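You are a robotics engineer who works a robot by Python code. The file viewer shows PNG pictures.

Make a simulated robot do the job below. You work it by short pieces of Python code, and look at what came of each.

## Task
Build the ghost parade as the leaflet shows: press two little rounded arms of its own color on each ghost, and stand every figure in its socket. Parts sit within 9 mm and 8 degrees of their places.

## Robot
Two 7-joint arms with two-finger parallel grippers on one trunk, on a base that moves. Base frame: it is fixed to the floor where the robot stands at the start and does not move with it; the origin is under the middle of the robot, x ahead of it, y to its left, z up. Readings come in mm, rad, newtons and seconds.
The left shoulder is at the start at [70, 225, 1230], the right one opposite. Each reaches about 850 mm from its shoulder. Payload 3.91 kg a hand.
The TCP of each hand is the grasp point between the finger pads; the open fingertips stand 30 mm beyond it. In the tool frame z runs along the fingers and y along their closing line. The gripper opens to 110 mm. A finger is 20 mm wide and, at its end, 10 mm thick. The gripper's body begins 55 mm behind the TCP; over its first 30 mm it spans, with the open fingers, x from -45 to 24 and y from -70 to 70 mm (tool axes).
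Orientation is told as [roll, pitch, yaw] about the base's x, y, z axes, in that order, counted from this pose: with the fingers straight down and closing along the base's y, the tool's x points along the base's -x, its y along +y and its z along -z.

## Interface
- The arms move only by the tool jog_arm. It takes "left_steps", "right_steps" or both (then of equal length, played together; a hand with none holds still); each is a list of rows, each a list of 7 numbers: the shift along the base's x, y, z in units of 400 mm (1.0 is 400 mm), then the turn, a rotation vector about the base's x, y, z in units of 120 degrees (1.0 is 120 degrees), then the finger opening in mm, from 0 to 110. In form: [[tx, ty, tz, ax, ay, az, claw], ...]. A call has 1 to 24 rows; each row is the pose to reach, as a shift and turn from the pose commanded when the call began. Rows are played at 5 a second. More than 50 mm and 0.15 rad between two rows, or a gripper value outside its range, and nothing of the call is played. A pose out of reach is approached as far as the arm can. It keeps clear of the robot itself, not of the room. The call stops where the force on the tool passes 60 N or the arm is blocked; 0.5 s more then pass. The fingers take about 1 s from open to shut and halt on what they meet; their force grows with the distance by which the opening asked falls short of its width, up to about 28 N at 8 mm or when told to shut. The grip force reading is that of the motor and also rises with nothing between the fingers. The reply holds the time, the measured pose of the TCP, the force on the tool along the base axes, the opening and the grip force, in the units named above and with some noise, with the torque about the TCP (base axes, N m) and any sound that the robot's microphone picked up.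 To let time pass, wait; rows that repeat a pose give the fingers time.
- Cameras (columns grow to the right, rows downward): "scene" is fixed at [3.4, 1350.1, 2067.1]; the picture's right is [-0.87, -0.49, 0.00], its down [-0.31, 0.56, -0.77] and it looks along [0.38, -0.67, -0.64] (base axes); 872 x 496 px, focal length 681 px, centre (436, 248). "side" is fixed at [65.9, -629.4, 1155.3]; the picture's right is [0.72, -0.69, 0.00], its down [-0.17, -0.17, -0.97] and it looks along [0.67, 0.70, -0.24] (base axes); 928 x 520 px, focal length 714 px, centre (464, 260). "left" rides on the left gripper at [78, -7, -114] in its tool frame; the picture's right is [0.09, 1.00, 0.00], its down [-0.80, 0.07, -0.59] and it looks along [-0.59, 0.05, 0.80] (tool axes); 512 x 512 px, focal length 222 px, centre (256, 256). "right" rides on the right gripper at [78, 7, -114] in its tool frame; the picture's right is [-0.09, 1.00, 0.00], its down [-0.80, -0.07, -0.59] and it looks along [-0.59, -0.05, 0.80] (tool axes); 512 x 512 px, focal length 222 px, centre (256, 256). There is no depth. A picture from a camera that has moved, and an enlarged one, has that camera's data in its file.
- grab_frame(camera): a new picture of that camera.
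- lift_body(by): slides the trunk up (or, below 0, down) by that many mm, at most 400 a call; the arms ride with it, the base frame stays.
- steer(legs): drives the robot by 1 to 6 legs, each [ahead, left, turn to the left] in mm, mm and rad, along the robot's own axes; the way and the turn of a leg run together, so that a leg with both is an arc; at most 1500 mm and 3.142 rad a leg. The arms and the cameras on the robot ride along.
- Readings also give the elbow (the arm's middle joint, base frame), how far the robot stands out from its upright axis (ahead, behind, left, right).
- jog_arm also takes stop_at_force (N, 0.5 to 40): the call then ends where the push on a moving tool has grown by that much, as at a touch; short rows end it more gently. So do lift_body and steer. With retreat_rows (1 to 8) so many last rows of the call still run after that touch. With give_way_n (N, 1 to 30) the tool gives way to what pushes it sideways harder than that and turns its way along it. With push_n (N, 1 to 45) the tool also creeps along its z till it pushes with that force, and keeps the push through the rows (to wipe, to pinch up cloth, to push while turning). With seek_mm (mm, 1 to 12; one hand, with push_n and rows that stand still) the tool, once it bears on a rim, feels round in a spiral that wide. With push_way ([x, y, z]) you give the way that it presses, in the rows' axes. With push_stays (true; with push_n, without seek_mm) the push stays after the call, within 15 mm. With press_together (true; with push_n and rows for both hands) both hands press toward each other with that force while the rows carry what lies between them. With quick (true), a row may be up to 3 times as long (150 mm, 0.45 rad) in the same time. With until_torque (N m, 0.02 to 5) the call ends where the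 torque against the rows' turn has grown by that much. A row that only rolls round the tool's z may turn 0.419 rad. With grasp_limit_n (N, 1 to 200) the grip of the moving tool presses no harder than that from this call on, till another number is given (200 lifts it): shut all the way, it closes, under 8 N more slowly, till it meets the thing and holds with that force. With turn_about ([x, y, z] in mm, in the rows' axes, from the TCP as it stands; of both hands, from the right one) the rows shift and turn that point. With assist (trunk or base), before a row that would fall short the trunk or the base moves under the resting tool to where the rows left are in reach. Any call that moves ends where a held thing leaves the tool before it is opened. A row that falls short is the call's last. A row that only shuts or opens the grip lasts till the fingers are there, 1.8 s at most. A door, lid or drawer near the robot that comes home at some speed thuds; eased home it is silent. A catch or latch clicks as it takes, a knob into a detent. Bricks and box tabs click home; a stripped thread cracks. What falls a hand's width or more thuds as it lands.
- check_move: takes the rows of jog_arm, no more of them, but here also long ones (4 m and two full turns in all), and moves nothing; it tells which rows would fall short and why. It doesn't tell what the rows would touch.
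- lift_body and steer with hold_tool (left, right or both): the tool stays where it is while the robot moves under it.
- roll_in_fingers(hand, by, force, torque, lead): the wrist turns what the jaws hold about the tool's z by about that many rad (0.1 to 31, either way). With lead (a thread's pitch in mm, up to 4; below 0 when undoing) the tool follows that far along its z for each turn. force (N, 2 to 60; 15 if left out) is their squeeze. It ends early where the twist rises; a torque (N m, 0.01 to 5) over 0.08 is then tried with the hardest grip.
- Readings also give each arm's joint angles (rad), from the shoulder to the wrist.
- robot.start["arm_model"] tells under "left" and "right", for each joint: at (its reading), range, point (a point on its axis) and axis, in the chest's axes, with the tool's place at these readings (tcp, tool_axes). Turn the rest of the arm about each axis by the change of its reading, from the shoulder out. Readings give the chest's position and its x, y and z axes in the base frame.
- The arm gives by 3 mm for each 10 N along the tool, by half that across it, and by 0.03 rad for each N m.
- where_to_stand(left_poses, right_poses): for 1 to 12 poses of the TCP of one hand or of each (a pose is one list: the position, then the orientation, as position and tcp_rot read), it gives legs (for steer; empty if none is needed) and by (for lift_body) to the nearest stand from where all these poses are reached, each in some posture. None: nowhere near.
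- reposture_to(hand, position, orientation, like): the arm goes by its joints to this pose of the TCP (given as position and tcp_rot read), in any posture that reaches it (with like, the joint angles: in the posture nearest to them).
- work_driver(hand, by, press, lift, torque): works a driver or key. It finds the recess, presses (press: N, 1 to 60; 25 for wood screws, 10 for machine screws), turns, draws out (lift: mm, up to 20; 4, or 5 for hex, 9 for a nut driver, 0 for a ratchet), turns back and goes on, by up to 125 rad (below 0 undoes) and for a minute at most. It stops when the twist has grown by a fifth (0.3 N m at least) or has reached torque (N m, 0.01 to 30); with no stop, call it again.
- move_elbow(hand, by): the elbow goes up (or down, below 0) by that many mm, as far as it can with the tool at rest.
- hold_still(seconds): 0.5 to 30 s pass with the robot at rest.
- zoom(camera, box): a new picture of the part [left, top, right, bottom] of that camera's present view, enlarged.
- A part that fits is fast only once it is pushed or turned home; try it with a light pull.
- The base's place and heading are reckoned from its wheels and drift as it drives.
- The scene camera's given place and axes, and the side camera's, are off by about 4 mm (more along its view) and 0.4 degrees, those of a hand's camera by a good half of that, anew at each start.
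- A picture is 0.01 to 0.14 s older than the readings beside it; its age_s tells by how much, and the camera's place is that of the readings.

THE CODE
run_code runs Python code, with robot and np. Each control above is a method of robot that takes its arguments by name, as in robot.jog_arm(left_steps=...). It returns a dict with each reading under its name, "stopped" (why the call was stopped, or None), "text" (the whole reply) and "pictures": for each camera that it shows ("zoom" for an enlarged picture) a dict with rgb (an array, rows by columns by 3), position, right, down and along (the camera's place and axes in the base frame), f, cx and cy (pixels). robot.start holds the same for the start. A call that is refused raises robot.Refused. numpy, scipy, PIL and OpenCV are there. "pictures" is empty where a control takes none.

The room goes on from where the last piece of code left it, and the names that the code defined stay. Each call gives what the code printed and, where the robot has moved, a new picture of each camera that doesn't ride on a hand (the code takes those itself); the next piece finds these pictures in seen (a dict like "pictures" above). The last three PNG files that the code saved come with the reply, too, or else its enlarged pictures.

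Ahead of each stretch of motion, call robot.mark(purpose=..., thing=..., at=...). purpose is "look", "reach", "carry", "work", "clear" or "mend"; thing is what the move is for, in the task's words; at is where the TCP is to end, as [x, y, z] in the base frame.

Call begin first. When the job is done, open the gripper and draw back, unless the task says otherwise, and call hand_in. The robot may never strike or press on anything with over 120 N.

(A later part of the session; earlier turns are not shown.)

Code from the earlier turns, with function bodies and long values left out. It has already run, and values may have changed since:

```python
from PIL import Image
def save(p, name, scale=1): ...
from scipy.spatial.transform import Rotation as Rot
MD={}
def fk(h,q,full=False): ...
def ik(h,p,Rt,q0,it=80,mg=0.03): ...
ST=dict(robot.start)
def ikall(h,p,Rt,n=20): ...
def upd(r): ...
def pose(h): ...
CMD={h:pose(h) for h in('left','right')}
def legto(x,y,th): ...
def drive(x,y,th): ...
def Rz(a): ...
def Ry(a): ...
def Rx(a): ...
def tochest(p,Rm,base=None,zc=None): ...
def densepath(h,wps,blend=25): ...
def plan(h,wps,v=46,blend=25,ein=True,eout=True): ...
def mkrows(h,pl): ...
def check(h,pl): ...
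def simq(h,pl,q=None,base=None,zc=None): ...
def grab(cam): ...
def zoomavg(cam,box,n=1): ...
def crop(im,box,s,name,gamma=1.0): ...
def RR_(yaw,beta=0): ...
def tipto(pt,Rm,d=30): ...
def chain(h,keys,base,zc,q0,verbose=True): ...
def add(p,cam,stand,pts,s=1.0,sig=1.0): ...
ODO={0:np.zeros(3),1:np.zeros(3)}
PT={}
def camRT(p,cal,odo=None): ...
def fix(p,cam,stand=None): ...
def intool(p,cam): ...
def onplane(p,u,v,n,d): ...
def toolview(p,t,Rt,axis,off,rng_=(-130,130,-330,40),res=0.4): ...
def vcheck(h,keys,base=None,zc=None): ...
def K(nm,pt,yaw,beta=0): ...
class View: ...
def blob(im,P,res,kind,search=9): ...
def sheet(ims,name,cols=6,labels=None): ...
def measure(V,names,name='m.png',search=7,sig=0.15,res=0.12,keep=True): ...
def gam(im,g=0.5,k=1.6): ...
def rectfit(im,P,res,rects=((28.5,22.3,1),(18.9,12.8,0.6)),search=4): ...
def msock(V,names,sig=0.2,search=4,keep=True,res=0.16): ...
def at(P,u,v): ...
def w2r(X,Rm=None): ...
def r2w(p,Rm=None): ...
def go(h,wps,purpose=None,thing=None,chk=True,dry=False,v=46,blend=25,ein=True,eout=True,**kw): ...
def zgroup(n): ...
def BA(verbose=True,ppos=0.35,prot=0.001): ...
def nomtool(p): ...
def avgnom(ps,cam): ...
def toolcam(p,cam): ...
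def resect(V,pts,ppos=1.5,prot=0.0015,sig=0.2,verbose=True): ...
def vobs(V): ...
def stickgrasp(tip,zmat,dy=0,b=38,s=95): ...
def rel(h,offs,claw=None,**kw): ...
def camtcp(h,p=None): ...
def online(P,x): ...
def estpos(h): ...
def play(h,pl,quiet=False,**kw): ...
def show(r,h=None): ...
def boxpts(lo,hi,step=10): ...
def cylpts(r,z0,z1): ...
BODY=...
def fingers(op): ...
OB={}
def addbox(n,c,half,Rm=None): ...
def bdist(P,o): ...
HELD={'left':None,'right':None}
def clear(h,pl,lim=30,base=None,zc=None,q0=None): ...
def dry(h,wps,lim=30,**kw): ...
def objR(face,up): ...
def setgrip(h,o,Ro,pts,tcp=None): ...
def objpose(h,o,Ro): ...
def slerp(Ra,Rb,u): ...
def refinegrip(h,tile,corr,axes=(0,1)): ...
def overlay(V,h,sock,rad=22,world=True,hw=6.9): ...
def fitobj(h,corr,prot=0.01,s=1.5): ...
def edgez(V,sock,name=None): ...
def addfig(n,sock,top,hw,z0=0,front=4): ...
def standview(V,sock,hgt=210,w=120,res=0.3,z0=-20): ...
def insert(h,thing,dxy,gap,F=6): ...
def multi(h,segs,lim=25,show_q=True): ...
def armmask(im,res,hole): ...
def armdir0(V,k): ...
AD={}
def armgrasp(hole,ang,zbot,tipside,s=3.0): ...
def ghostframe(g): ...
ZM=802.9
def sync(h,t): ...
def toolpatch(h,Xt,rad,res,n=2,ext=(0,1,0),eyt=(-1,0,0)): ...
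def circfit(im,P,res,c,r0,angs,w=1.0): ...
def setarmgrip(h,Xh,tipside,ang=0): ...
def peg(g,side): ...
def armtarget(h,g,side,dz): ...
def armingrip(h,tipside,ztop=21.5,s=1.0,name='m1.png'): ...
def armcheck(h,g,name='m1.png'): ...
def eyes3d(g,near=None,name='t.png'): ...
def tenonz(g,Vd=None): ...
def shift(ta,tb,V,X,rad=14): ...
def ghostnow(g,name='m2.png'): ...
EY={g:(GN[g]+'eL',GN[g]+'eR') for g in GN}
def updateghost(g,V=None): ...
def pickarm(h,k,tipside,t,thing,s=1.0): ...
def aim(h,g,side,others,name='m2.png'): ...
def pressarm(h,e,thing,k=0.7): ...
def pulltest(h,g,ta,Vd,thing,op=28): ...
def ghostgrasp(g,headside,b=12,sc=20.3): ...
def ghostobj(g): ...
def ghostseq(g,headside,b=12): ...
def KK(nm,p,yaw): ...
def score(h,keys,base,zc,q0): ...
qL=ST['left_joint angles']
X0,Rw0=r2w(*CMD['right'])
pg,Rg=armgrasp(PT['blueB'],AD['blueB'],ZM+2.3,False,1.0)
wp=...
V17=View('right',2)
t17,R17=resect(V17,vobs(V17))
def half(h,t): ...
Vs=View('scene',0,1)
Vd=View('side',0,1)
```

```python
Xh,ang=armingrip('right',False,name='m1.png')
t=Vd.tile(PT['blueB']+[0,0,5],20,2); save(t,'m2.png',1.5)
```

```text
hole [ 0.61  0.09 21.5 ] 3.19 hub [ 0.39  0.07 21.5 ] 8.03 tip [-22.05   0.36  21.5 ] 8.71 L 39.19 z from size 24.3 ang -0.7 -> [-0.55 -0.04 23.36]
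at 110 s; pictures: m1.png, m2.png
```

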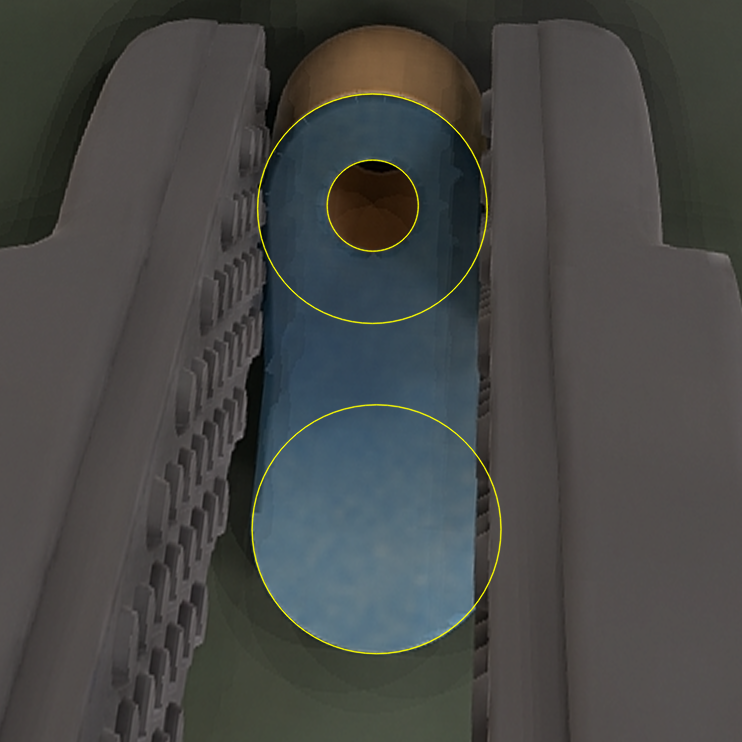

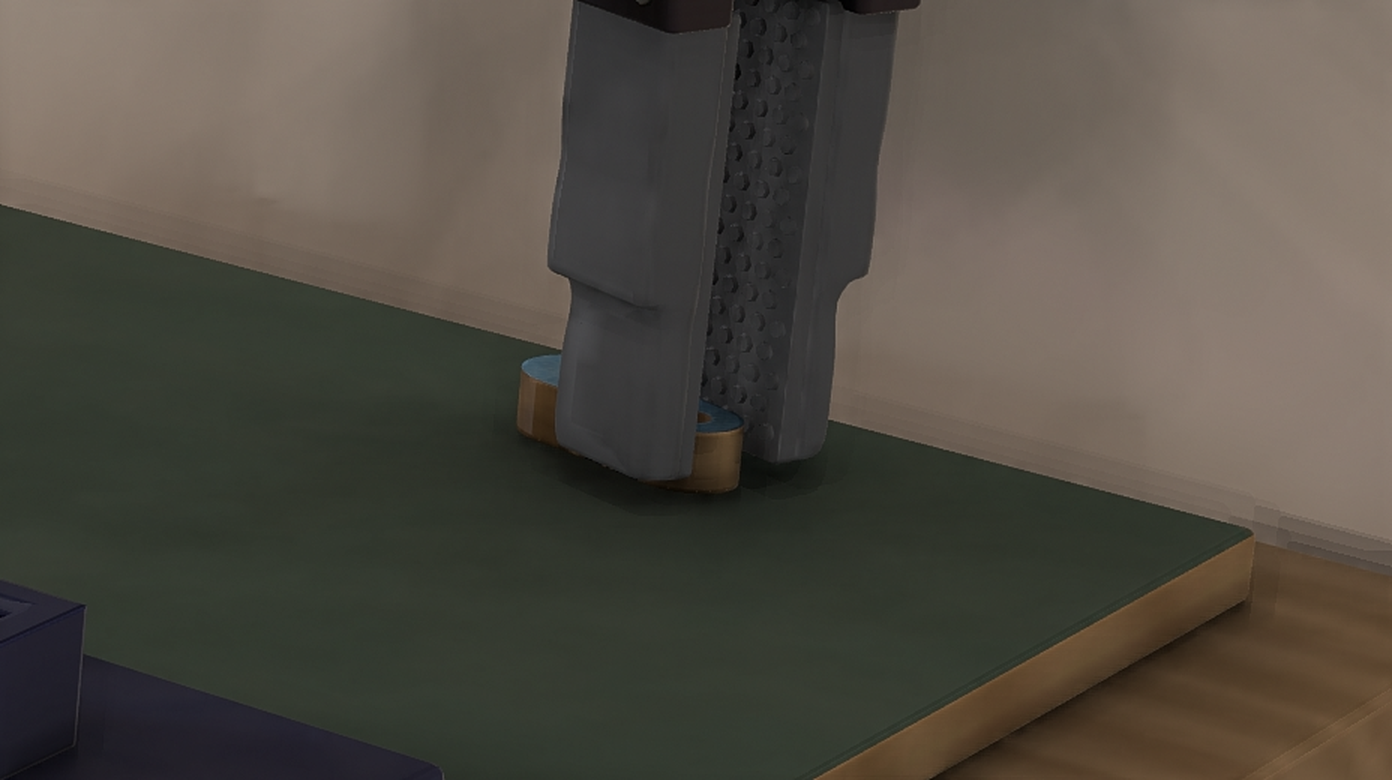

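```python
setarmgrip('right',Xh,False,0)
X0,Rw0=r2w(*CMD['right'])
wp=[(X0+[-15,-15,45],Rw0,0,20),(np.array([950,-305,890.]),Rw0,0,40),(np.array([820,-335,900.]),RR_(65),0,60),(np.array([700,-230,910.]),RR_(85),0,70),(np.array([712,-20,925.]),RR_(110),0)]
multi('right',[wp],45)
keys=ghostseq('pink',False)+[KK('ret',[640,330,980],-3)]
for b in([235,130,0],[232,80,0],[235,150,-0.1]): print(b,vcheck('left',keys,b,1310))
chain('left',keys,[235,130,0],1310,ST['left_joint angles']);
```

```text
rows 15 clear: {'held-cab': (20, 0), 'fing-cab': (23, 0), 'body-wall': (29, 0), 'wrist-wall': (40, 0), 'held-Sgreen': (41, 7)} q_end [ 1.35  1.26 -1.74  1.97 -1.24 -0.21  1.26]
  check: every row is in reach
[235, 130, 0] every row is in reach
[232, 80, 0] row 5, 6, 7, 8 (row 5: joint 3, 7 at its end (1 is at the shoulder); short by 60.0 mm and 0.0 rad; another posture of the arm reaches the last pose; with assist the robot looks for a place from which the rows are in reach)
[235, 150, -0.1] every row is in reach
pre        e=0.000 worst=0.000 [ 1.71  0.29 -2.34  1.42 -0.96  0.42  2.67] elbow [ 600.  425. 1339.] j5 [ 743.  250. 1164.]
pink       e=0.000 worst=0.000 [ 1.58  0.24 -2.37  1.33 -0.89  0.37  2.66] elbow [ 603.  413. 1299.] j5 [ 736.  251. 1105.]
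up         e=0.000 worst=0.000 [ 1.74  0.33 -2.32  1.53 -0.97  0.38  2.71] elbow [ 595.  438. 1348.] j5 [ 725.  252. 1175.]
front      e=0.000 worst=0.000 [ 1.57  0.23 -2.35  1.96 -0.68 -1.63  2.99] elbow [ 604.  409. 1298.] j5 [ 562.  200. 1107.]
hover      e=0.001 worst=0.001 [ 1.67  0.09 -2.52  1.75 -0.49 -1.4   2.99] elbow [ 609.  369. 1326.] j5 [ 615.  201. 1095.]
in         e=0.009 worst=0.009 [ 1.6   0.04 -2.56  1.67 -0.44 -1.41  2.99] elbow [ 609.  356. 1304.] j5 [ 615.  198. 1066.]
back       e=0.000 worst=0.000 [ 1.56  0.15 -2.46  1.89 -0.51 -1.62  2.94] elbow [ 607.  387. 1292.] j5 [ 561.  204. 1077.]
ret        e=0.000 worst=0.001 [ 1.74  0.86 -2.02  2.04 -1.24 -0.04  2.67] elbow [ 517.  570. 1339.] j5 [ 642.  331. 1245.]
at 110 s; pictures: scene, side
```

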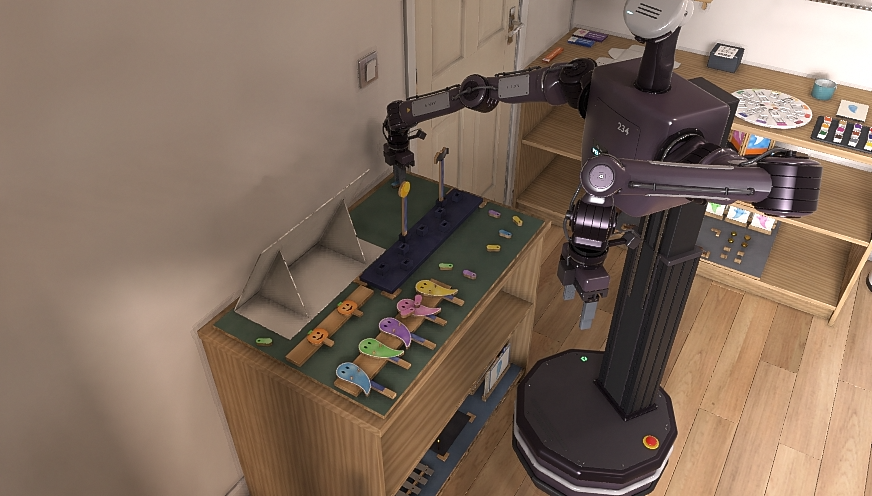

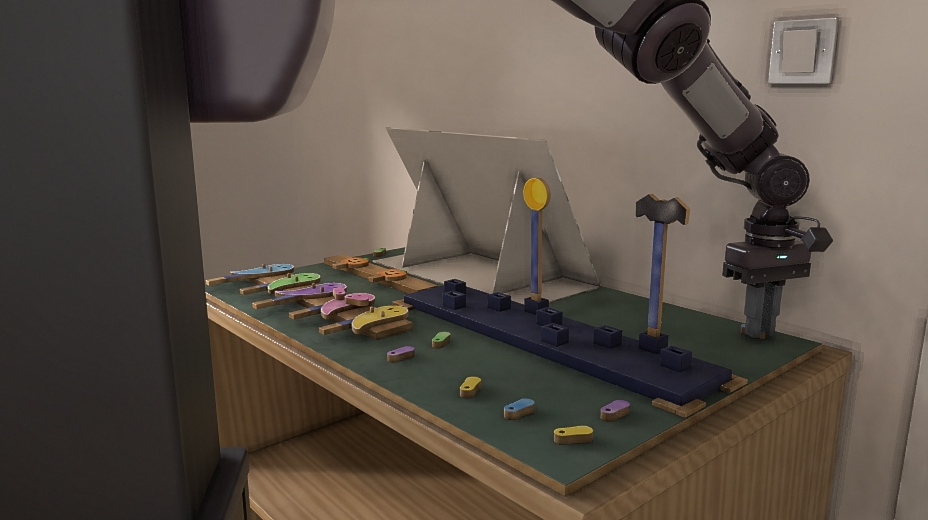

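```python
def margins(h,keys,base,zc,q0):
    q=np.array(q0); p,Rm=fk(h,q); C=Rz(base[2]); c=np.array([base[0],base[1],zc])+C@np.array([9,0,0])
    p=C@p+c; Rm=C@Rm; rg=MD[h]['rg']; mm=9; w=0; trav=0
    for j,(nm,p1,R1) in enumerate(keys):
        rv=Rot.from_matrix(R1@Rm.T).as_rotvec(); n=int(max(np.linalg.norm(np.array(p1)-p)/40,np.linalg.norm(rv)/0.14))+1
        for u in np.linspace(0,1,n+1)[1:]:
            q2,e=ik(h,*tochest(p+(np.array(p1)-p)*u,Rot.from_rotvec(rv*u).as_matrix()@Rm,base,zc),q,mg=0.01,it=30)
            if j>0: w=max(w,e); trav+=np.abs(q2-q).max()
            q=q2
        if j>0: mm=min(mm,np.minimum(q-rg[:,0],rg[:,1]-q).min())
        p,Rm=np.array(p1,float),R1
    return round(float(mm),2),round(float(w),3),round(float(trav),1)
out=[]
for x0 in(0,-50):
  for y in(-120,-60,0,60,120,180,240):
    for th in(-0.2,0,0.2,0.4):
        b=[round(228+0.045*y+x0),y,th]; m=margins('left',keys,b,1310,qL)
        if m[1]<0.003: out.append((m,b))
for m,b in sorted(out,key=lambda x:-x[0][0])[:8]: print(m,b,vcheck('left',keys,b,1310))
```

```text
(0.01, 0.001, 6.5) [223, -120, -0.2] every row is in reach
(0.01, 0.001, 5.9) [223, -120, 0] every row is in reach
(0.01, 0.0, 5.4) [223, -120, 0.2] every row is in reach
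(0.01, 0.001, 6.9) [225, -60, -0.2] every row is in reach
(0.01, 0.001, 6.4) [225, -60, 0] every row is in reach
(0.01, 0.001, 5.9) [225, -60, 0.2] every row is in reach
(0.01, 0.001, 5.8) [225, -60, 0.4] every row is in reach
(0.01, 0.001, 7.5) [228, 0, -0.2] every row is in reach
at 110 s; pictures: scene, side
```

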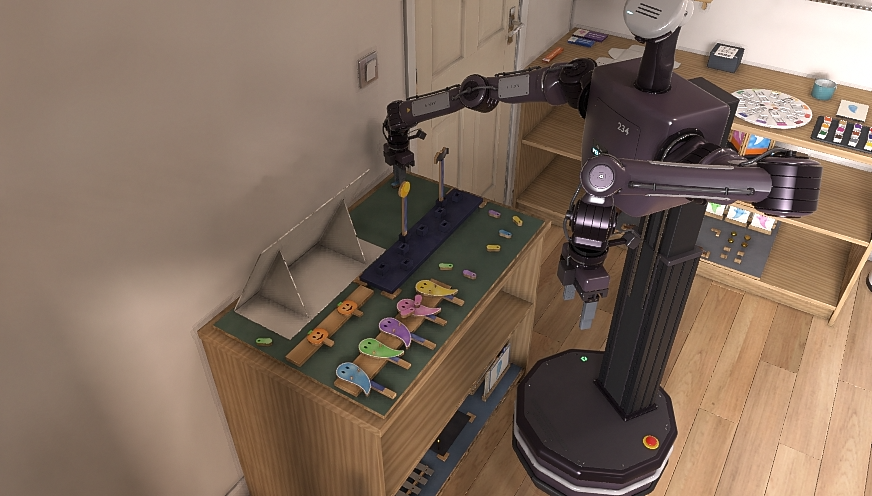

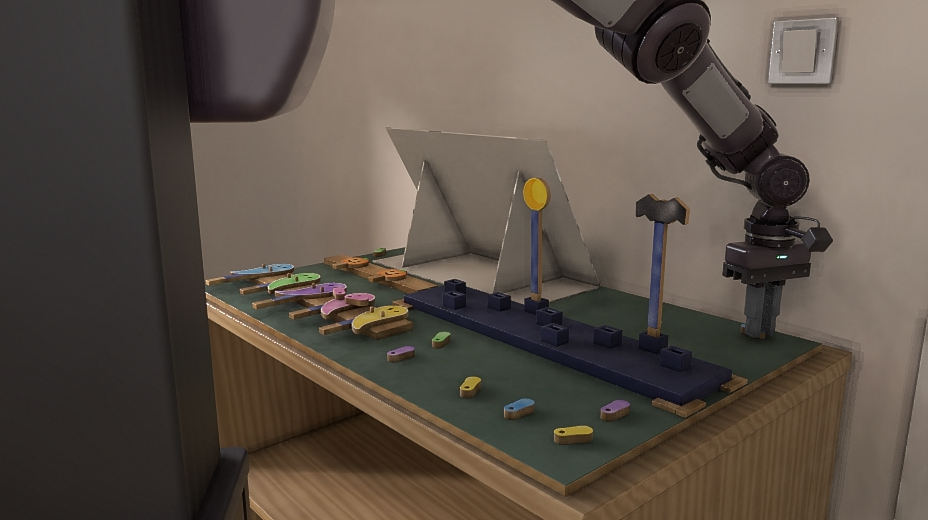

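```python
for b in([225,-60,0.2],[225,-60,0.4],[228,0,0.2],[225,-60,0]):
    print(b,vcheck('left',keys,b,1310)); chain('left',keys,b,1310,qL)
```

```text
[225, -60, 0.2] every row is in reach
pre        e=0.000 worst=0.000 [ 1.68  0.27 -2.47  1.12 -0.98  0.58  2.22] elbow [ 525.  300. 1329.] j5 [ 743.  231. 1158.]
pink       e=0.000 worst=0.000 [ 1.54  0.24 -2.48  1.02 -0.9   0.54  2.22] elbow [ 529.  292. 1288.] j5 [ 735.  233. 1099.]
up         e=0.000 worst=0.000 [ 1.73  0.34 -2.44  1.26 -0.99  0.52  2.25] elbow [ 515.  319. 1343.] j5 [ 725.  235. 1170.]
front      e=0.001 worst=0.001 [ 1.44  0.7  -2.56  1.9   1.12 -0.81  1.24] elbow [ 444.  401. 1263.] j5 [ 489.  244. 1029.]
hover      e=0.000 worst=0.000 [ 1.43  0.61 -2.45  1.66  0.84 -0.78  1.51] elbow [ 464.  382. 1260.] j5 [ 561.  245. 1029.]
in         e=0.000 worst=0.000 [ 1.35  0.56 -2.46  1.56  0.88 -0.77  1.52] elbow [ 470.  370. 1239.] j5 [ 561.  244. 1000.]
back       e=0.000 worst=0.000 [ 1.36  0.65 -2.56  1.8   1.16 -0.79  1.26] elbow [ 451.  390. 1243.] j5 [ 489.  243. 1001.]
ret        e=0.000 worst=0.001 [ 1.97  0.85 -2.37  1.73 -1.05  0.19  2.14] elbow [ 404.  425. 1380.] j5 [ 632.  319. 1244.]
[225, -60, 0.4] every row is in reach
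pre        e=0.000 worst=0.001 [ 1.58 -0.1  -2.54  0.76 -1.01  0.78  2.12] elbow [ 496.  252. 1297.] j5 [ 738.  219. 1149.]
pink       e=0.000 worst=0.001 [ 1.4  -0.14 -2.56  0.58 -1.    0.74  2.07] elbow [ 492.  239. 1244.] j5 [ 732.  220. 1090.]
up         e=0.000 worst=0.000 [ 1.61  0.01 -2.37  0.91 -1.12  0.61  2.07] elbow [ 486.  282. 1310.] j5 [ 727.  226. 1166.]
front      e=0.001 worst=0.001 [ 1.51  0.42 -2.56  1.77  0.92 -0.83  1.47] elbow [ 417.  387. 1278.] j5 [ 493.  247. 1041.]
hover      e=0.000 worst=0.000 [ 1.45  0.33 -2.43  1.51  0.67 -0.75  1.68] elbow [ 434.  365. 1262.] j5 [ 561.  243. 1038.]
in         e=0.000 worst=0.000 [ 1.38  0.29 -2.45  1.41  0.72 -0.73  1.69] elbow [ 437.  354. 1240.] j5 [ 560.  242. 1008.]
back       e=0.000 worst=0.000 [ 1.42  0.39 -2.56  1.68  0.96 -0.81  1.46] elbow [ 420.  378. 1253.] j5 [ 492.  246. 1011.]
ret        e=0.000 worst=0.001 [ 1.89  0.5  -2.32  1.54 -0.99  0.3   2.14] elbow [ 395.  397. 1385.] j5 [ 627.  312. 1242.]
[228, 0, 0.2] every row is in reach
pre        e=0.000 worst=0.000 [ 1.68  0.2  -2.41  1.18 -0.99  0.55  2.34] elbow [ 537.  339. 1331.] j5 [ 741.  236. 1160.]
pink       e=0.000 worst=0.000 [ 1.55  0.17 -2.44  1.08 -0.91  0.5   2.34] elbow [ 540.  330. 1290.] j5 [ 734.  238. 1101.]
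up         e=0.000 worst=0.000 [ 1.73  0.27 -2.39  1.31 -0.99  0.49  2.38] elbow [ 528.  357. 1344.] j5 [ 724.  240. 1171.]
front      e=0.000 worst=0.001 [ 1.4   0.49 -2.56  1.87  1.25 -0.98  1.15] elbow [ 487.  417. 1251.] j5 [ 498.  249. 1020.]
hover      e=0.000 worst=0.000 [ 1.4   0.47 -2.42  1.66  0.86 -0.92  1.48] elbow [ 492.  410. 1250.] j5 [ 569.  251. 1025.]
in         e=0.000 worst=0.000 [ 1.33  0.43 -2.44  1.56  0.9  -0.9   1.5 ] elbow [ 495.  397. 1230.] j5 [568. 251. 996.]
back       e=0.001 worst=0.001 [ 1.33  0.46 -2.56  1.78  1.27 -0.96  1.18] elbow [ 488.  407. 1229.] j5 [497. 249. 992.]
ret        e=0.000 worst=0.000 [ 1.76  0.85 -2.05  1.79 -1.22  0.05  2.24] elbow [ 420.  485. 1342.] j5 [ 637.  327. 1245.]
[225, -60, 0] every row is in reach
pre        e=0.000 worst=0.000 [ 1.77  0.61 -2.51  1.37 -0.95  0.46  2.27] elbow [ 549.  327. 1347.] j5 [ 748.  239. 1162.]
pink       e=0.000 worst=0.000 [ 1.62  0.58 -2.51  1.28 -0.85  0.42  2.28] elbow [ 557.  318. 1308.] j5 [ 740.  241. 1102.]
up         e=0.000 worst=0.000 [ 1.83  0.67 -2.51  1.48 -0.97  0.41  2.29] elbow [ 537.  342. 1357.] j5 [ 730.  241. 1173.]
front      e=0.000 worst=0.001 [ 1.34  0.96 -2.55  2.    1.31 -0.74  1.06] elbow [ 471.  404. 1254.] j5 [ 484.  237. 1023.]
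hover      e=0.000 worst=0.000 [ 1.38  0.88 -2.47  1.79  1.02 -0.77  1.35] elbow [ 493.  388. 1258.] j5 [ 559.  244. 1021.]
in         e=0.000 worst=0.000 [ 1.3   0.82 -2.47  1.69  1.06 -0.77  1.38] elbow [ 502.  375. 1240.] j5 [559. 244. 992.]
back       e=0.000 worst=0.000 [ 1.27  0.89 -2.56  1.89  1.35 -0.75  1.1 ] elbow [ 483.  390. 1236.] j5 [485. 238. 994.]
ret        e=0.000 worst=0.001 [ 1.99  1.27 -2.3   1.85 -1.23  0.03  2.06] elbow [ 397.  447. 1340.] j5 [ 639.  328. 1245.]
at 110 s; pictures: scene, side
```

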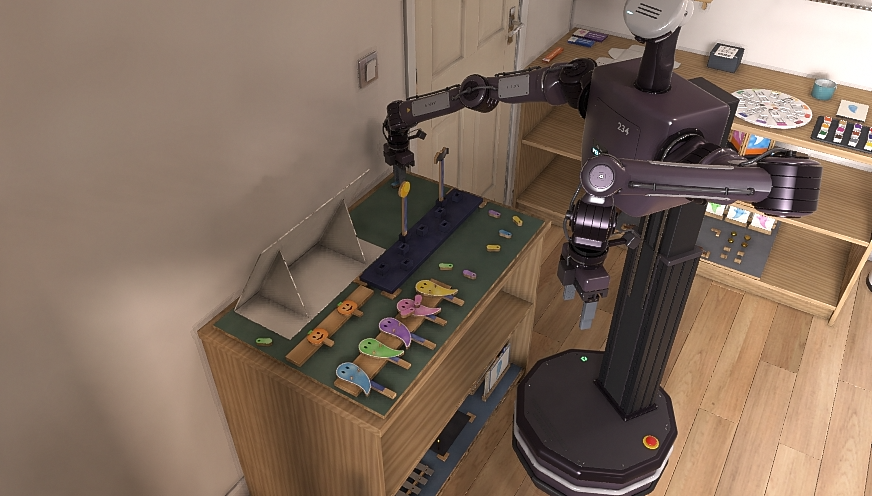

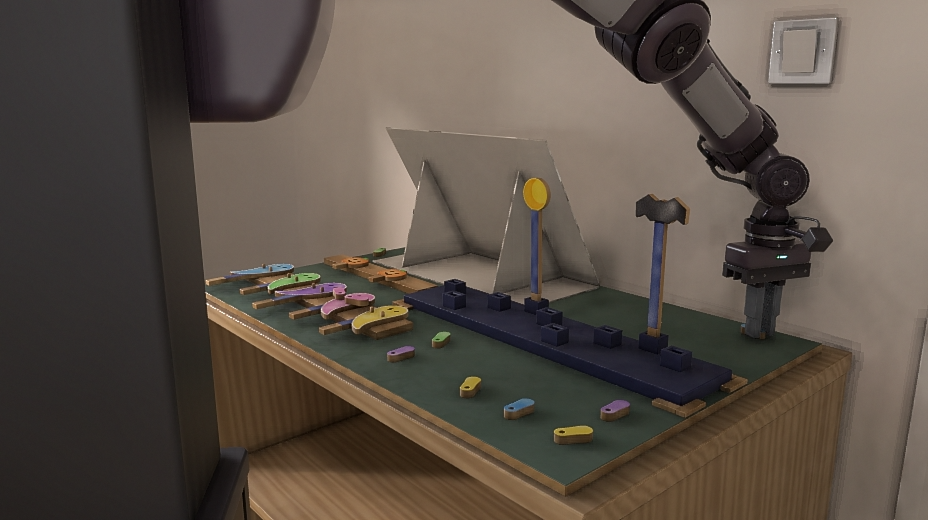

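```python
import inspect
s=robot.grab_frame(camera='side')['pictures']['side']; c=robot.grab_frame(camera='scene')['pictures']['scene']
Image.fromarray(s['rgb']).save('side.png'); Image.fromarray(c['rgb']).save('scene.png')
```

```text
at 110 s; pictures: side.png, scene.png
```

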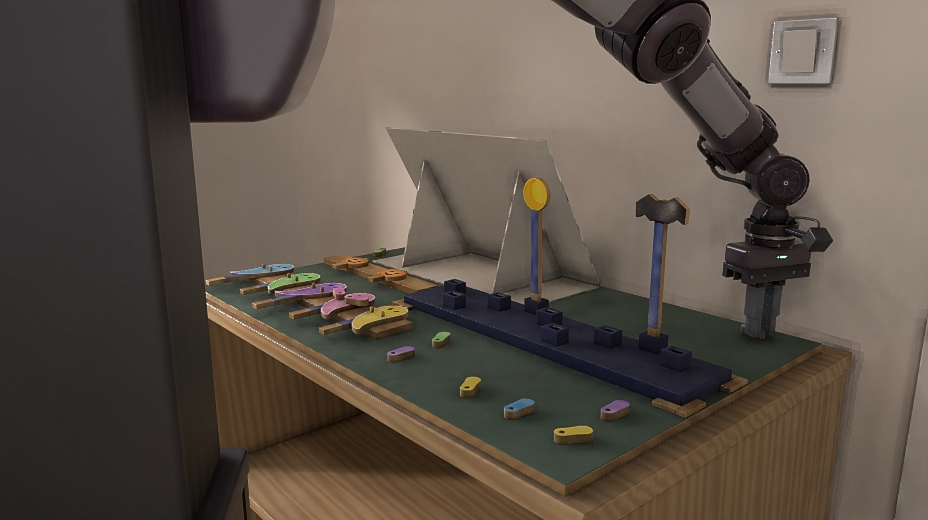

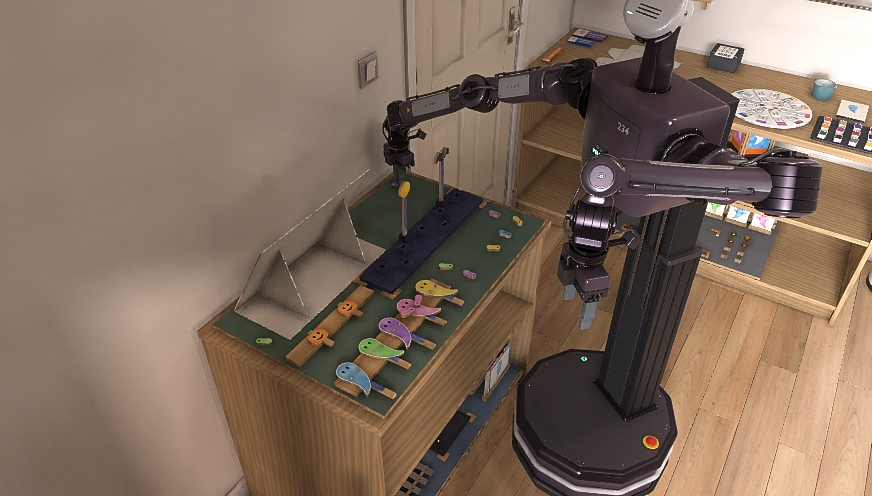

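```python
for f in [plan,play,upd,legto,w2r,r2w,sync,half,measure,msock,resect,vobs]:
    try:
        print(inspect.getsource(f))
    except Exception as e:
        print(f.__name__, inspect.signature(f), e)
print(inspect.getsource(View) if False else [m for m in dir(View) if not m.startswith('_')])
dry('right',wp)
```

```text
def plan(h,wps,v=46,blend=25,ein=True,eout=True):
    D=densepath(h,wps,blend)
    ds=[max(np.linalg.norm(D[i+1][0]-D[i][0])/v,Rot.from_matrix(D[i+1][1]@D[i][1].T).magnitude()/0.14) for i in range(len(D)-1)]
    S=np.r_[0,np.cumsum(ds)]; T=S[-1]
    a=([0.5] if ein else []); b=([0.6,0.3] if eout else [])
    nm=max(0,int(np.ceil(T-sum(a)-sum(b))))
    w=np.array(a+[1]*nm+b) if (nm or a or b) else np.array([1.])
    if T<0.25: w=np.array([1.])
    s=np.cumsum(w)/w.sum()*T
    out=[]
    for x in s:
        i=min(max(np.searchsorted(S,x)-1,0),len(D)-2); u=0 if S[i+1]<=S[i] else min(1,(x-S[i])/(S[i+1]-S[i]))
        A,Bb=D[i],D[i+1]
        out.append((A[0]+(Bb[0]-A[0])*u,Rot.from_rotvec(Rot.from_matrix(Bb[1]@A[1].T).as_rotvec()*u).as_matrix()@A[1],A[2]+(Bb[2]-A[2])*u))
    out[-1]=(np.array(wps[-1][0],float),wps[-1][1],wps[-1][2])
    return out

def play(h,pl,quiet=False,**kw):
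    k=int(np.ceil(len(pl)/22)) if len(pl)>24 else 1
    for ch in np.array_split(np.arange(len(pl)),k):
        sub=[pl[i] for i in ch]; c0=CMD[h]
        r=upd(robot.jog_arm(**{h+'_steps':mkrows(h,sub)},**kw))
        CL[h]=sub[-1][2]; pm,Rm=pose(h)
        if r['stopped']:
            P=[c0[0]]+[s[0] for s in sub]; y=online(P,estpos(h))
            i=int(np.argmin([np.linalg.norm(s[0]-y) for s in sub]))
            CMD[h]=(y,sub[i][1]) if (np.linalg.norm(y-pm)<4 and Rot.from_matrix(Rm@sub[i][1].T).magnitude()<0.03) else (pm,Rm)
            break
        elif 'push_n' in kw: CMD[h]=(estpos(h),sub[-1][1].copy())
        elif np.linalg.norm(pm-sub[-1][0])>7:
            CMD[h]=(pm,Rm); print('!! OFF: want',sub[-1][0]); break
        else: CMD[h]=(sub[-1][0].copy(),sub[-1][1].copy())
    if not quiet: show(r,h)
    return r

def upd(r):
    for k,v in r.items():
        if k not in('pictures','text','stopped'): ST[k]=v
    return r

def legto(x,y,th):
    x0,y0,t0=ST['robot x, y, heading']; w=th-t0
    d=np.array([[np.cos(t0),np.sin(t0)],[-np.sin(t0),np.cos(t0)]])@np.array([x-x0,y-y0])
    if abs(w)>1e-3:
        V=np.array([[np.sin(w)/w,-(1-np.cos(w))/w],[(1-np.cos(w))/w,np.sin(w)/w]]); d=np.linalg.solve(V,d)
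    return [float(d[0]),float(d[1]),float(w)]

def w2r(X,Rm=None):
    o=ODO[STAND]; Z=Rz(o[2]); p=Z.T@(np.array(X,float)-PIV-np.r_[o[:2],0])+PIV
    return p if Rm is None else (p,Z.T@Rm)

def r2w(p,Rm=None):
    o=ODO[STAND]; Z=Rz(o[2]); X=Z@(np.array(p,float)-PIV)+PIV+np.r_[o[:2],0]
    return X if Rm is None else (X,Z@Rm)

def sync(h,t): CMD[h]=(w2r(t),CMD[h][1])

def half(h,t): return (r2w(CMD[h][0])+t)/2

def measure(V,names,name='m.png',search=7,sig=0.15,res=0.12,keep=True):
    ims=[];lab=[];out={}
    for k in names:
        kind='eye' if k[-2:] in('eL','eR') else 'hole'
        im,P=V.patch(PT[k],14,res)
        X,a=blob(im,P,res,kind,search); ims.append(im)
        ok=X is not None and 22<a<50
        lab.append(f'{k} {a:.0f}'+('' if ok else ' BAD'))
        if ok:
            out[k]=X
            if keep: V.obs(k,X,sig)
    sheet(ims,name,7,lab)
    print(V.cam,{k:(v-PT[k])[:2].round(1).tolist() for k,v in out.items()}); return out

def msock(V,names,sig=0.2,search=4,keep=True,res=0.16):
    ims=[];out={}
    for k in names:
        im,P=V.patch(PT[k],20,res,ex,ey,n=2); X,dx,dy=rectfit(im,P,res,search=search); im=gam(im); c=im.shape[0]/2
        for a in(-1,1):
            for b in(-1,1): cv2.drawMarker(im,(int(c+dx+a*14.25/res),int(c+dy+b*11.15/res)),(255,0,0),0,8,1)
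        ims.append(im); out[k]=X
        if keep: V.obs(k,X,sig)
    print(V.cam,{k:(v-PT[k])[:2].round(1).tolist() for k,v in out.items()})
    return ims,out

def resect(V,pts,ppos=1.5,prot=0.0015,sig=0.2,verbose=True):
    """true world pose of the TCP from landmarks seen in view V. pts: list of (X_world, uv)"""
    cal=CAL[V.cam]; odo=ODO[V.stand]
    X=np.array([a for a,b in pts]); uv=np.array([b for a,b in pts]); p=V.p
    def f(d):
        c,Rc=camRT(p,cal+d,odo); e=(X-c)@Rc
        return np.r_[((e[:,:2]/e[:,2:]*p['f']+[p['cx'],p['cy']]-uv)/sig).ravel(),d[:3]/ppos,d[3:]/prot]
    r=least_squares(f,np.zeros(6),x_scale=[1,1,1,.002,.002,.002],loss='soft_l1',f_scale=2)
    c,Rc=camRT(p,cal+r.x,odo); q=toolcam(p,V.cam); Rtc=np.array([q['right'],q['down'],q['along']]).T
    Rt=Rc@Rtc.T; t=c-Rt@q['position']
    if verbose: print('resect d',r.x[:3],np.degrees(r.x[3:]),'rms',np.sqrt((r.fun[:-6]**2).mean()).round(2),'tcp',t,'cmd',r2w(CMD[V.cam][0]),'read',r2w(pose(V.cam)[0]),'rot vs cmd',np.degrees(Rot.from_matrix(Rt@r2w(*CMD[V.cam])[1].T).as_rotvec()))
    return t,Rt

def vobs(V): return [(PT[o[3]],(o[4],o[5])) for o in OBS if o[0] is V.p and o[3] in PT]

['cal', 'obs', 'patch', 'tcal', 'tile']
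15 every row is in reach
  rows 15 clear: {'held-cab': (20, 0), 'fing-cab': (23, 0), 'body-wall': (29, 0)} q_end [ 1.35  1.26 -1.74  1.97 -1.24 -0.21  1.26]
at 110 s; pictures: scene, side
```

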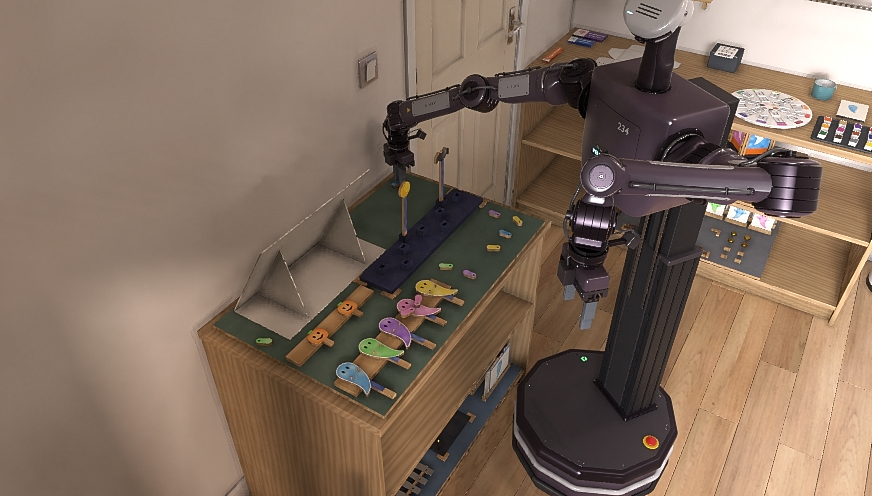

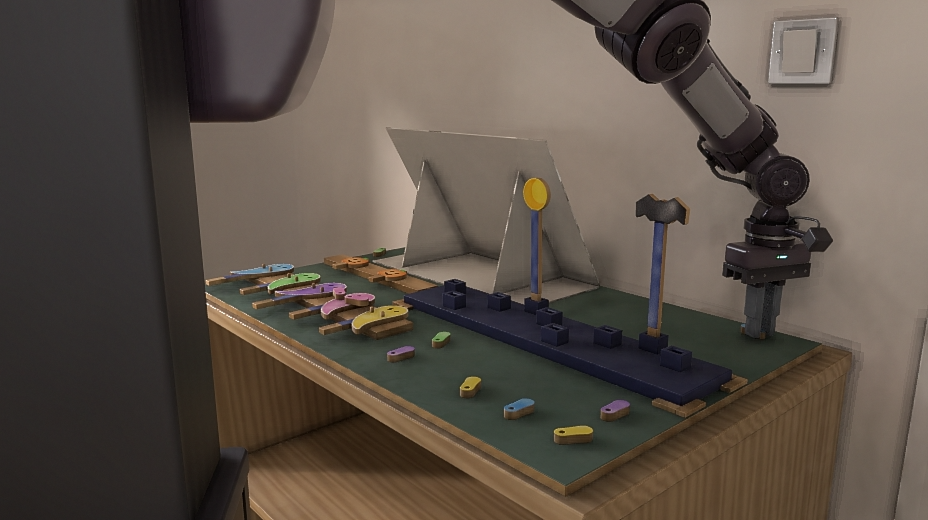

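```python
r=go('right',wp,'carry','blue arm')
print(ST['right_joint angles'],ST['chest position'],ST['right_opening'])
# sweep test for candidate drives (both arms ride along)
def sweep(x,y,th,n=12,lim=60):
    leg=legto(x,y,th); x0,y0,t0=ST['robot x, y, heading']; out={}
    zc=ST['chest position'][2]
    for u in np.linspace(0,1,n+1)[1:]:
        w=leg[2]*u; d=np.array(leg[:2])*u
        if abs(w)>1e-4: d=np.array([[np.sin(w)/w,-(1-np.cos(w))/w],[(1-np.cos(w))/w,np.sin(w)/w]])@d
        b=np.array([x0,y0])+Rz(t0)[:2,:2]@d; C=Rz(t0+w); c=np.array([b[0],b[1],zc])+C@[9,0,0]
        for h in('left','right'):
            q=np.array(ST[h+'_joint angles']); p,Rm,J,A=fk(h,q,True); J=np.array([r2w(v) for v in J@C.T+c]); A=A@C.T
            X,Rw=r2w(C@p+c,C@Rm)
            parts={'fing':(fingers(ST[h+'_opening'])@Rw.T+X,0),'body':(BODY@Rw.T+X,0),
               'wrist':(np.vstack([J[5]+A[5]*s for s in(-12,0,12)]+[J[4]+A[4]*s for s in(-12,0,12)]+[(J[4]+J[5])/2]),42),
               'fore':(np.linspace(J[3],J[4],12),48),'upper':(np.linspace(J[2],J[3],8),62)}
            if HELD[h] is not None: parts['held']=(HELD[h]@Rw.T+X,0)
            for pn,(P,rad) in parts.items():
                for on,o in OB.items():
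                    dd=bdist(P,o).min()-rad
                    if dd<lim and dd<out.get((h,pn,on),(1e9,))[0]: out[h,pn,on]=(round(float(dd)),round(u,2))
        m=228+0.045*b[1]-b[0]
        if m<out.get('base',(1e9,))[0]: out['base']=(round(m,1),round(u,2))
    print('leg',np.round(leg,2),out)
for b in[(225,-60,0.2),(225,-60,0.4),(222,-40,0.3),(225,0,0.2)]: sweep(*b)
```

```text
t=113.0 stopped=
 right: p=[709.7, -22.5, 928.2] rot=[-0.005, 0.002, 1.909] F=[-0.3, 0.4, 0.4] M=[-0.04, 0.03, 0.02] open=15.2 grip=27.8 cmd=[712.82 -22.46 925.  ]
   q=[1.283, 1.278, -1.667, 1.995, -1.258, -0.234, 1.265] elbow=[730.1, -296.5, 1280.6]
[1.283, 1.278, -1.667, 1.995, -1.258, -0.234, 1.265] [229.9, -120.8, 1312.3] 15.2
leg [30.64 55.08 -0.72] {'base': (np.float64(-3.5), np.float64(0.08)), ('right', 'body', 'bathead'): (54, np.float64(0.33)), ('right', 'body', 'batstick'): (57, np.float64(0.42))}
leg [35.61 51.22 -0.52] {'base': (np.float64(-4.0), np.float64(0.08)), ('right', 'body', 'bathead'): (54, np.float64(0.5)), ('right', 'body', 'batstick'): (58, np.float64(0.58))}
leg [42.3  71.59 -0.62] {'base': (np.float64(-2.9), np.float64(0.08)), ('right', 'body', 'bathead'): (58, np.float64(0.42))}
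leg [ 63.18 107.05  -0.72] {'base': (np.float64(-1.6), np.float64(0.08))}
at 113 s; pictures: scene, side
```

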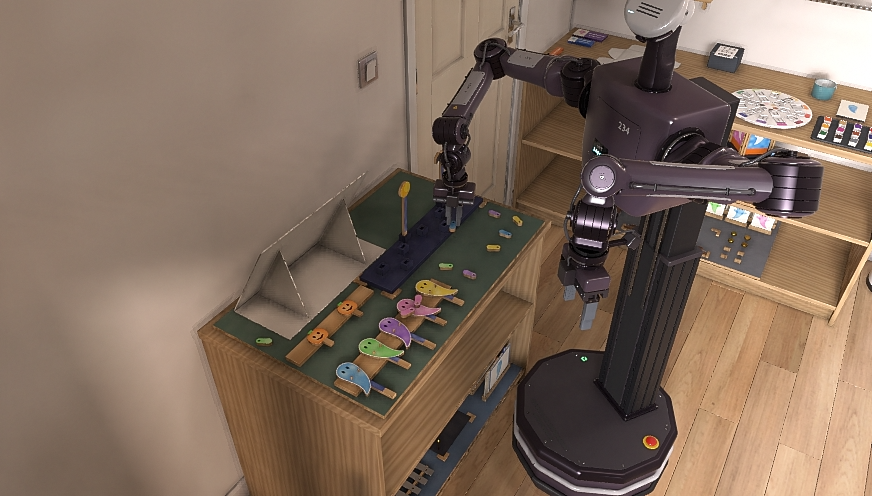

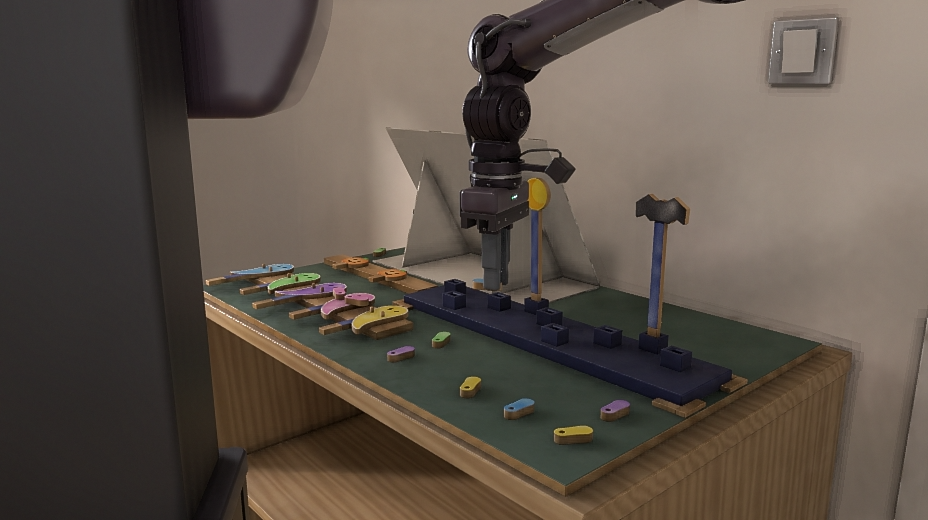

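```python
keys=ghostseq('pink',False)
for k in keys: print(k[0],k[1].round(1),k[2][:,2].round(2))
for b in[(222,-40,0.3),(225,0,0.2),(225,0,0.35),(225,30,0.3)]:
    print(b,margins('left',keys,b,1310,ST['left_joint angles']),vcheck('left',keys,b,1310))
res,q=chain('left',keys,(225,0,0.3),1310,ST['left_joint angles'])
print(MD['left']['rg'])
```

```text
pre [716.3 265.2 905.3] [-0.21  0.01 -0.98]
pink [706.3 265.2 845.3] [-0.21  0.01 -0.98]
up [696.3 265.2 915.3] [-0.21  0.01 -0.98]
front [727.4 181.7 996.3] [ 0.98 -0.04 -0.21]
hover [797.4 181.7 981.3] [ 0.98 -0.04 -0.21]
in [797.4 181.7 951.3] [ 0.98 -0.04 -0.21]
back [727.4 181.7 966.3] [ 0.98 -0.04 -0.21]
(222, -40, 0.3) (0.01, 0.001, 3.6) every row is in reach
(225, 0, 0.2) (0.01, 0.001, 4.0) every row is in reach
(225, 0, 0.35) (0.01, 0.001, 3.8) every row is in reach
(225, 30, 0.3) (0.01, 0.001, 4.1) every row is in reach
pre        e=0.001 worst=0.001 [ 1.64  0.01 -2.43  1.   -1.01  0.63  2.29] elbow [ 519.  317. 1318.] j5 [ 738.  231. 1157.]
pink       e=0.000 worst=0.000 [ 1.5  -0.02 -2.47  0.9  -0.93  0.6   2.29] elbow [ 519.  307. 1275.] j5 [ 730.  232. 1098.]
up         e=0.000 worst=0.000 [ 1.69  0.09 -2.39  1.16 -1.02  0.56  2.32] elbow [ 511.  338. 1333.] j5 [ 721.  235. 1169.]
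front      e=0.000 worst=0.001 [ 1.46  0.37 -2.56  1.82  1.09 -1.    1.33] elbow [ 468.  413. 1264.] j5 [ 501.  253. 1029.]
hover      e=0.000 worst=0.000 [ 1.41  0.35 -2.4   1.58  0.74 -0.89  1.58] elbow [ 471.  405. 1251.] j5 [ 568.  250. 1031.]
in         e=0.000 worst=0.000 [ 1.34  0.3  -2.42  1.49  0.78 -0.87  1.59] elbow [ 474.  392. 1231.] j5 [ 567.  250. 1002.]
back       e=0.001 worst=0.001 [ 1.37  0.34 -2.56  1.72  1.11 -0.97  1.32] elbow [ 467.  405. 1239.] j5 [ 500.  252. 1000.]
[[-1.15  2.97]
 [-0.4   2.57]
 [-2.57  2.57]
 [ 0.03  2.51]
 [-1.47  1.47]
 [-2.01  2.01]
 [-3.    3.  ]]
at 113 s; pictures: scene, side
```

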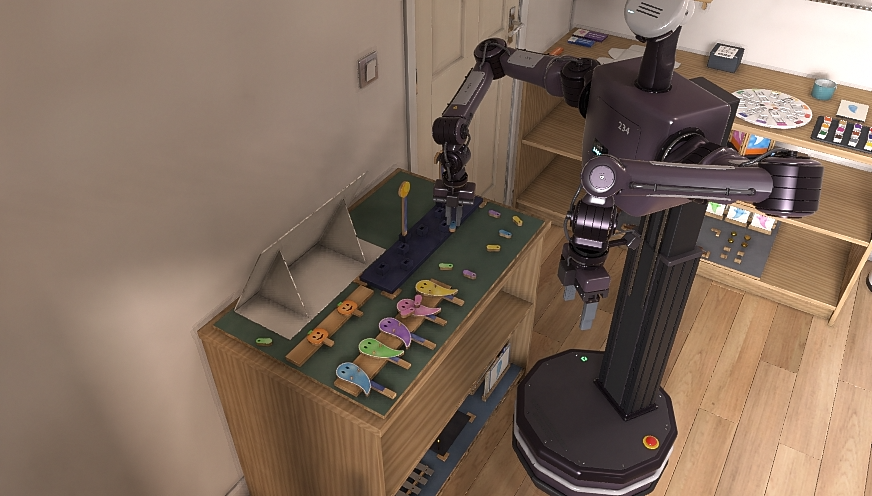

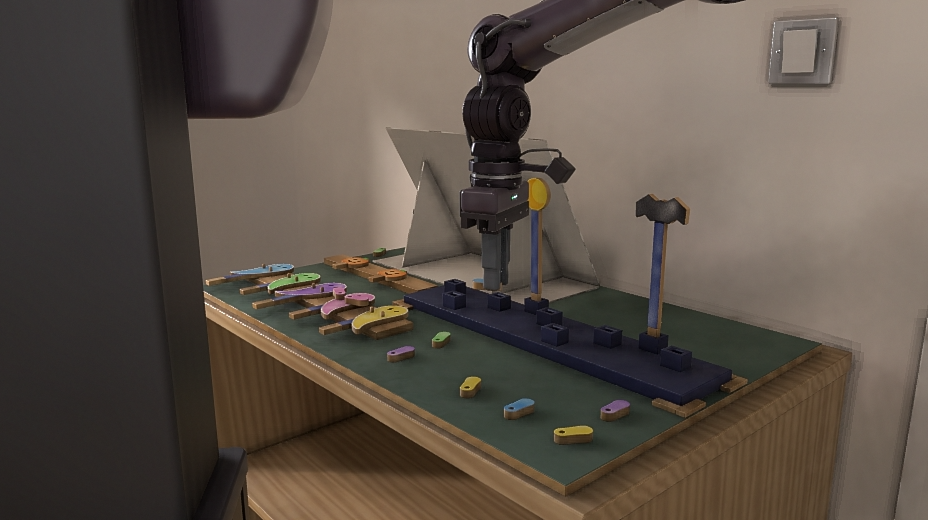

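```python
sweep(225,0,0.25)
robot.mark(purpose='reach',thing='pink ghost',at=[706.,265.,845.])
drive(225,0,0.25)
ODO[3]=ODO[2].copy(); STAND=3
print(ST['left_joint angles'],pose('left')[0],pose('right')[0])
print(sorted(PT.keys()))
print(EY)
VL=View('left',STAND); VR=View('right',STAND)
sheet([VL.p['rgb'],VR.p['rgb']],'m1.png',2)
```

```text
leg [ 65.65 105.13  -0.67] {'base': (np.float64(-1.9), np.float64(0.08))}
t=115.3 stopped=
 left: p=[555.8, 421.9, 1186.4] rot=[-0.001, -0.001, 0.065] F=[0.0, -0.4, -0.9] M=[0.02, 0.01, -0.01] open=70.0 grip=0.1 cmd=[ 555.8  421.9 1186.4]
   q=[2.66, 0.997, -2.477, 1.95, -1.463, 0.503, 2.112] elbow=[267.5, 491.7, 1458.6]
 right: p=[668.4, -224.4, 926.6] rot=[-0.004, -0.001, 1.242] F=[0.5, 0.3, 0.8] M=[-0.01, 0.0, 0.01] open=15.2 grip=27.6 cmd=[ 668.4 -224.4  926.6]
   q=[1.281, 1.276, -1.667, 1.995, -1.257, -0.234, 1.265] elbow=[517.2, -454.6, 1284.3]
[225.6, -3.6, 0.25] [227.8, -4.9, 1311.9] [478.0, 265.0, 550.0, 576.0]
[2.66, 0.997, -2.477, 1.95, -1.463, 0.503, 2.112] [ 555.8  421.9 1186.4] [ 668.4 -224.4  926.6]
['Sbat', 'Sblue', 'Sgreen', 'Smoon', 'Spink', 'Spk1', 'Spk2', 'Spurple', 'Syellow', 'aB', 'aTip', 'atF', 'atN', 'beL', 'beR', 'blueA', 'blueB', 'btL', 'btR', 'geL', 'geR', 'greenA', 'greenB', 'gtL', 'gtR', 'k1eL', 'k1eR', 'k1tL', 'k1tR', 'k2eL', 'k2eR', 'k2tL', 'k2tR', 'm2B', 'm2Tip', 'mB', 'mTip', 'mtF', 'mtN', 'pi2eL', 'pi2eR', 'pi3eL', 'pi3eR', 'pieL', 'pieR', 'pinkA', 'pinkB', 'pitL', 'pitR', 'pueL', 'pueR', 'purpleA', 'purpleB', 'putL', 'putR', 'yeL', 'yeR', 'yellowA', 'yellowB', 'ytL', 'ytR']
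{'yellow': ('yeL', 'yeR'), 'pink': ('pi3eL', 'pi3eR'), 'purple': ('pueL', 'pueR'), 'green': ('geL', 'geR'), 'blue': ('beL', 'beR')}
at 115 s; pictures: scene, side, m1.png
```

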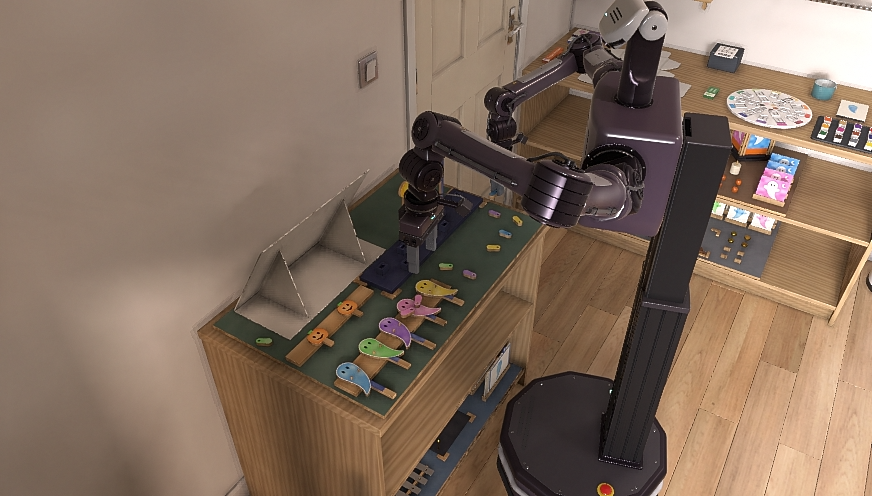

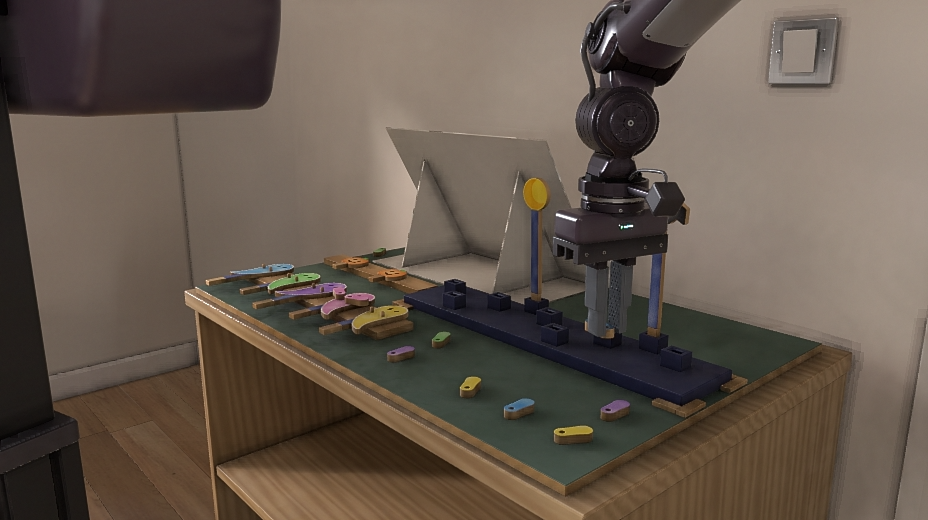

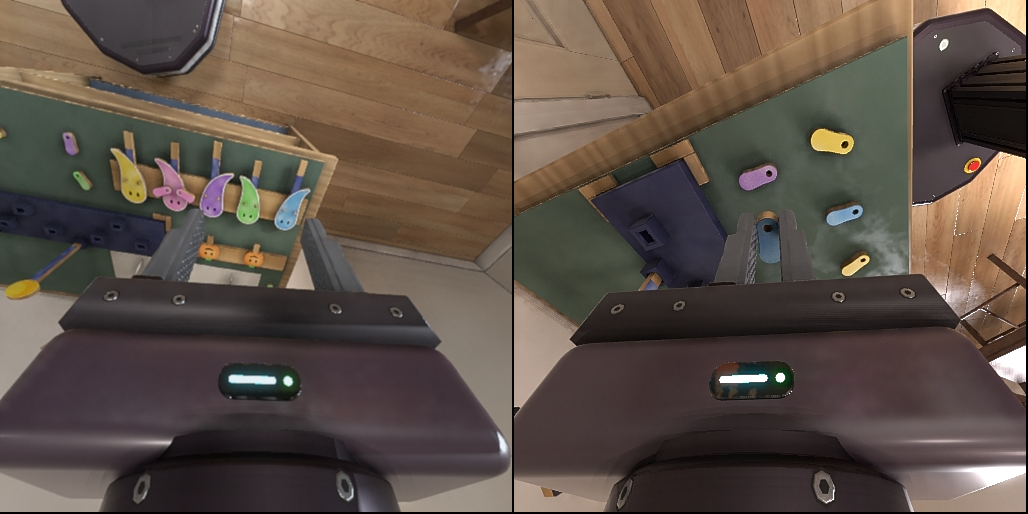

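```python
oR=measure(VR,['purpleB','yellowB','blueA','yellowA'],'m1.png',7,0.15)
ims,oS=msock(VR,['Sgreen'],0.25,7); 
oL=measure(VL,[k for g in EY for k in EY[g]]+['k1eL','k1eR','k2eL','k2eR','purpleA','greenA'],'m2.png',7,0.2,keep=False)
ims2,oS2=msock(VL,['Spink','Spk1','Sblue','Syellow','Spk2'],0.3,6,keep=False)
sheet(ims+ims2,'m3.png',6)
```

```text
right {'purpleB': [0.7, -0.6], 'yellowB': [0.7, -0.3], 'blueA': [0.7, -0.2], 'yellowA': [0.8, 0.0]}
right {'Sgreen': [2.0, -1.3]}
left {'yeL': [-0.2, -0.6], 'yeR': [-0.2, -0.5], 'pi3eL': [0.1, -0.7], 'pi3eR': [0.1, -0.8], 'pueL': [0.3, -0.9], 'pueR': [0.3, -0.9], 'geL': [0.5, -1.0], 'geR': [0.5, -1.0], 'beL': [0.8, -1.2], 'beR': [0.7, -1.1], 'k1eL': [0.1, -1.4], 'k1eR': [0.0, -1.4], 'k2eL': [0.5, -1.4], 'k2eR': [0.4, -1.4], 'purpleA': [-0.3, 0.2], 'greenA': [-0.4, -0.1]}
left {'Spink': [-0.2, -0.8], 'Spk1': [-0.6, -0.1], 'Sblue': [-0.8, -0.8], 'Syellow': [-0.8, -0.8], 'Spk2': [-0.5, -0.4]}
at 115 s; pictures: m1.png, m2.png, m3.png
```

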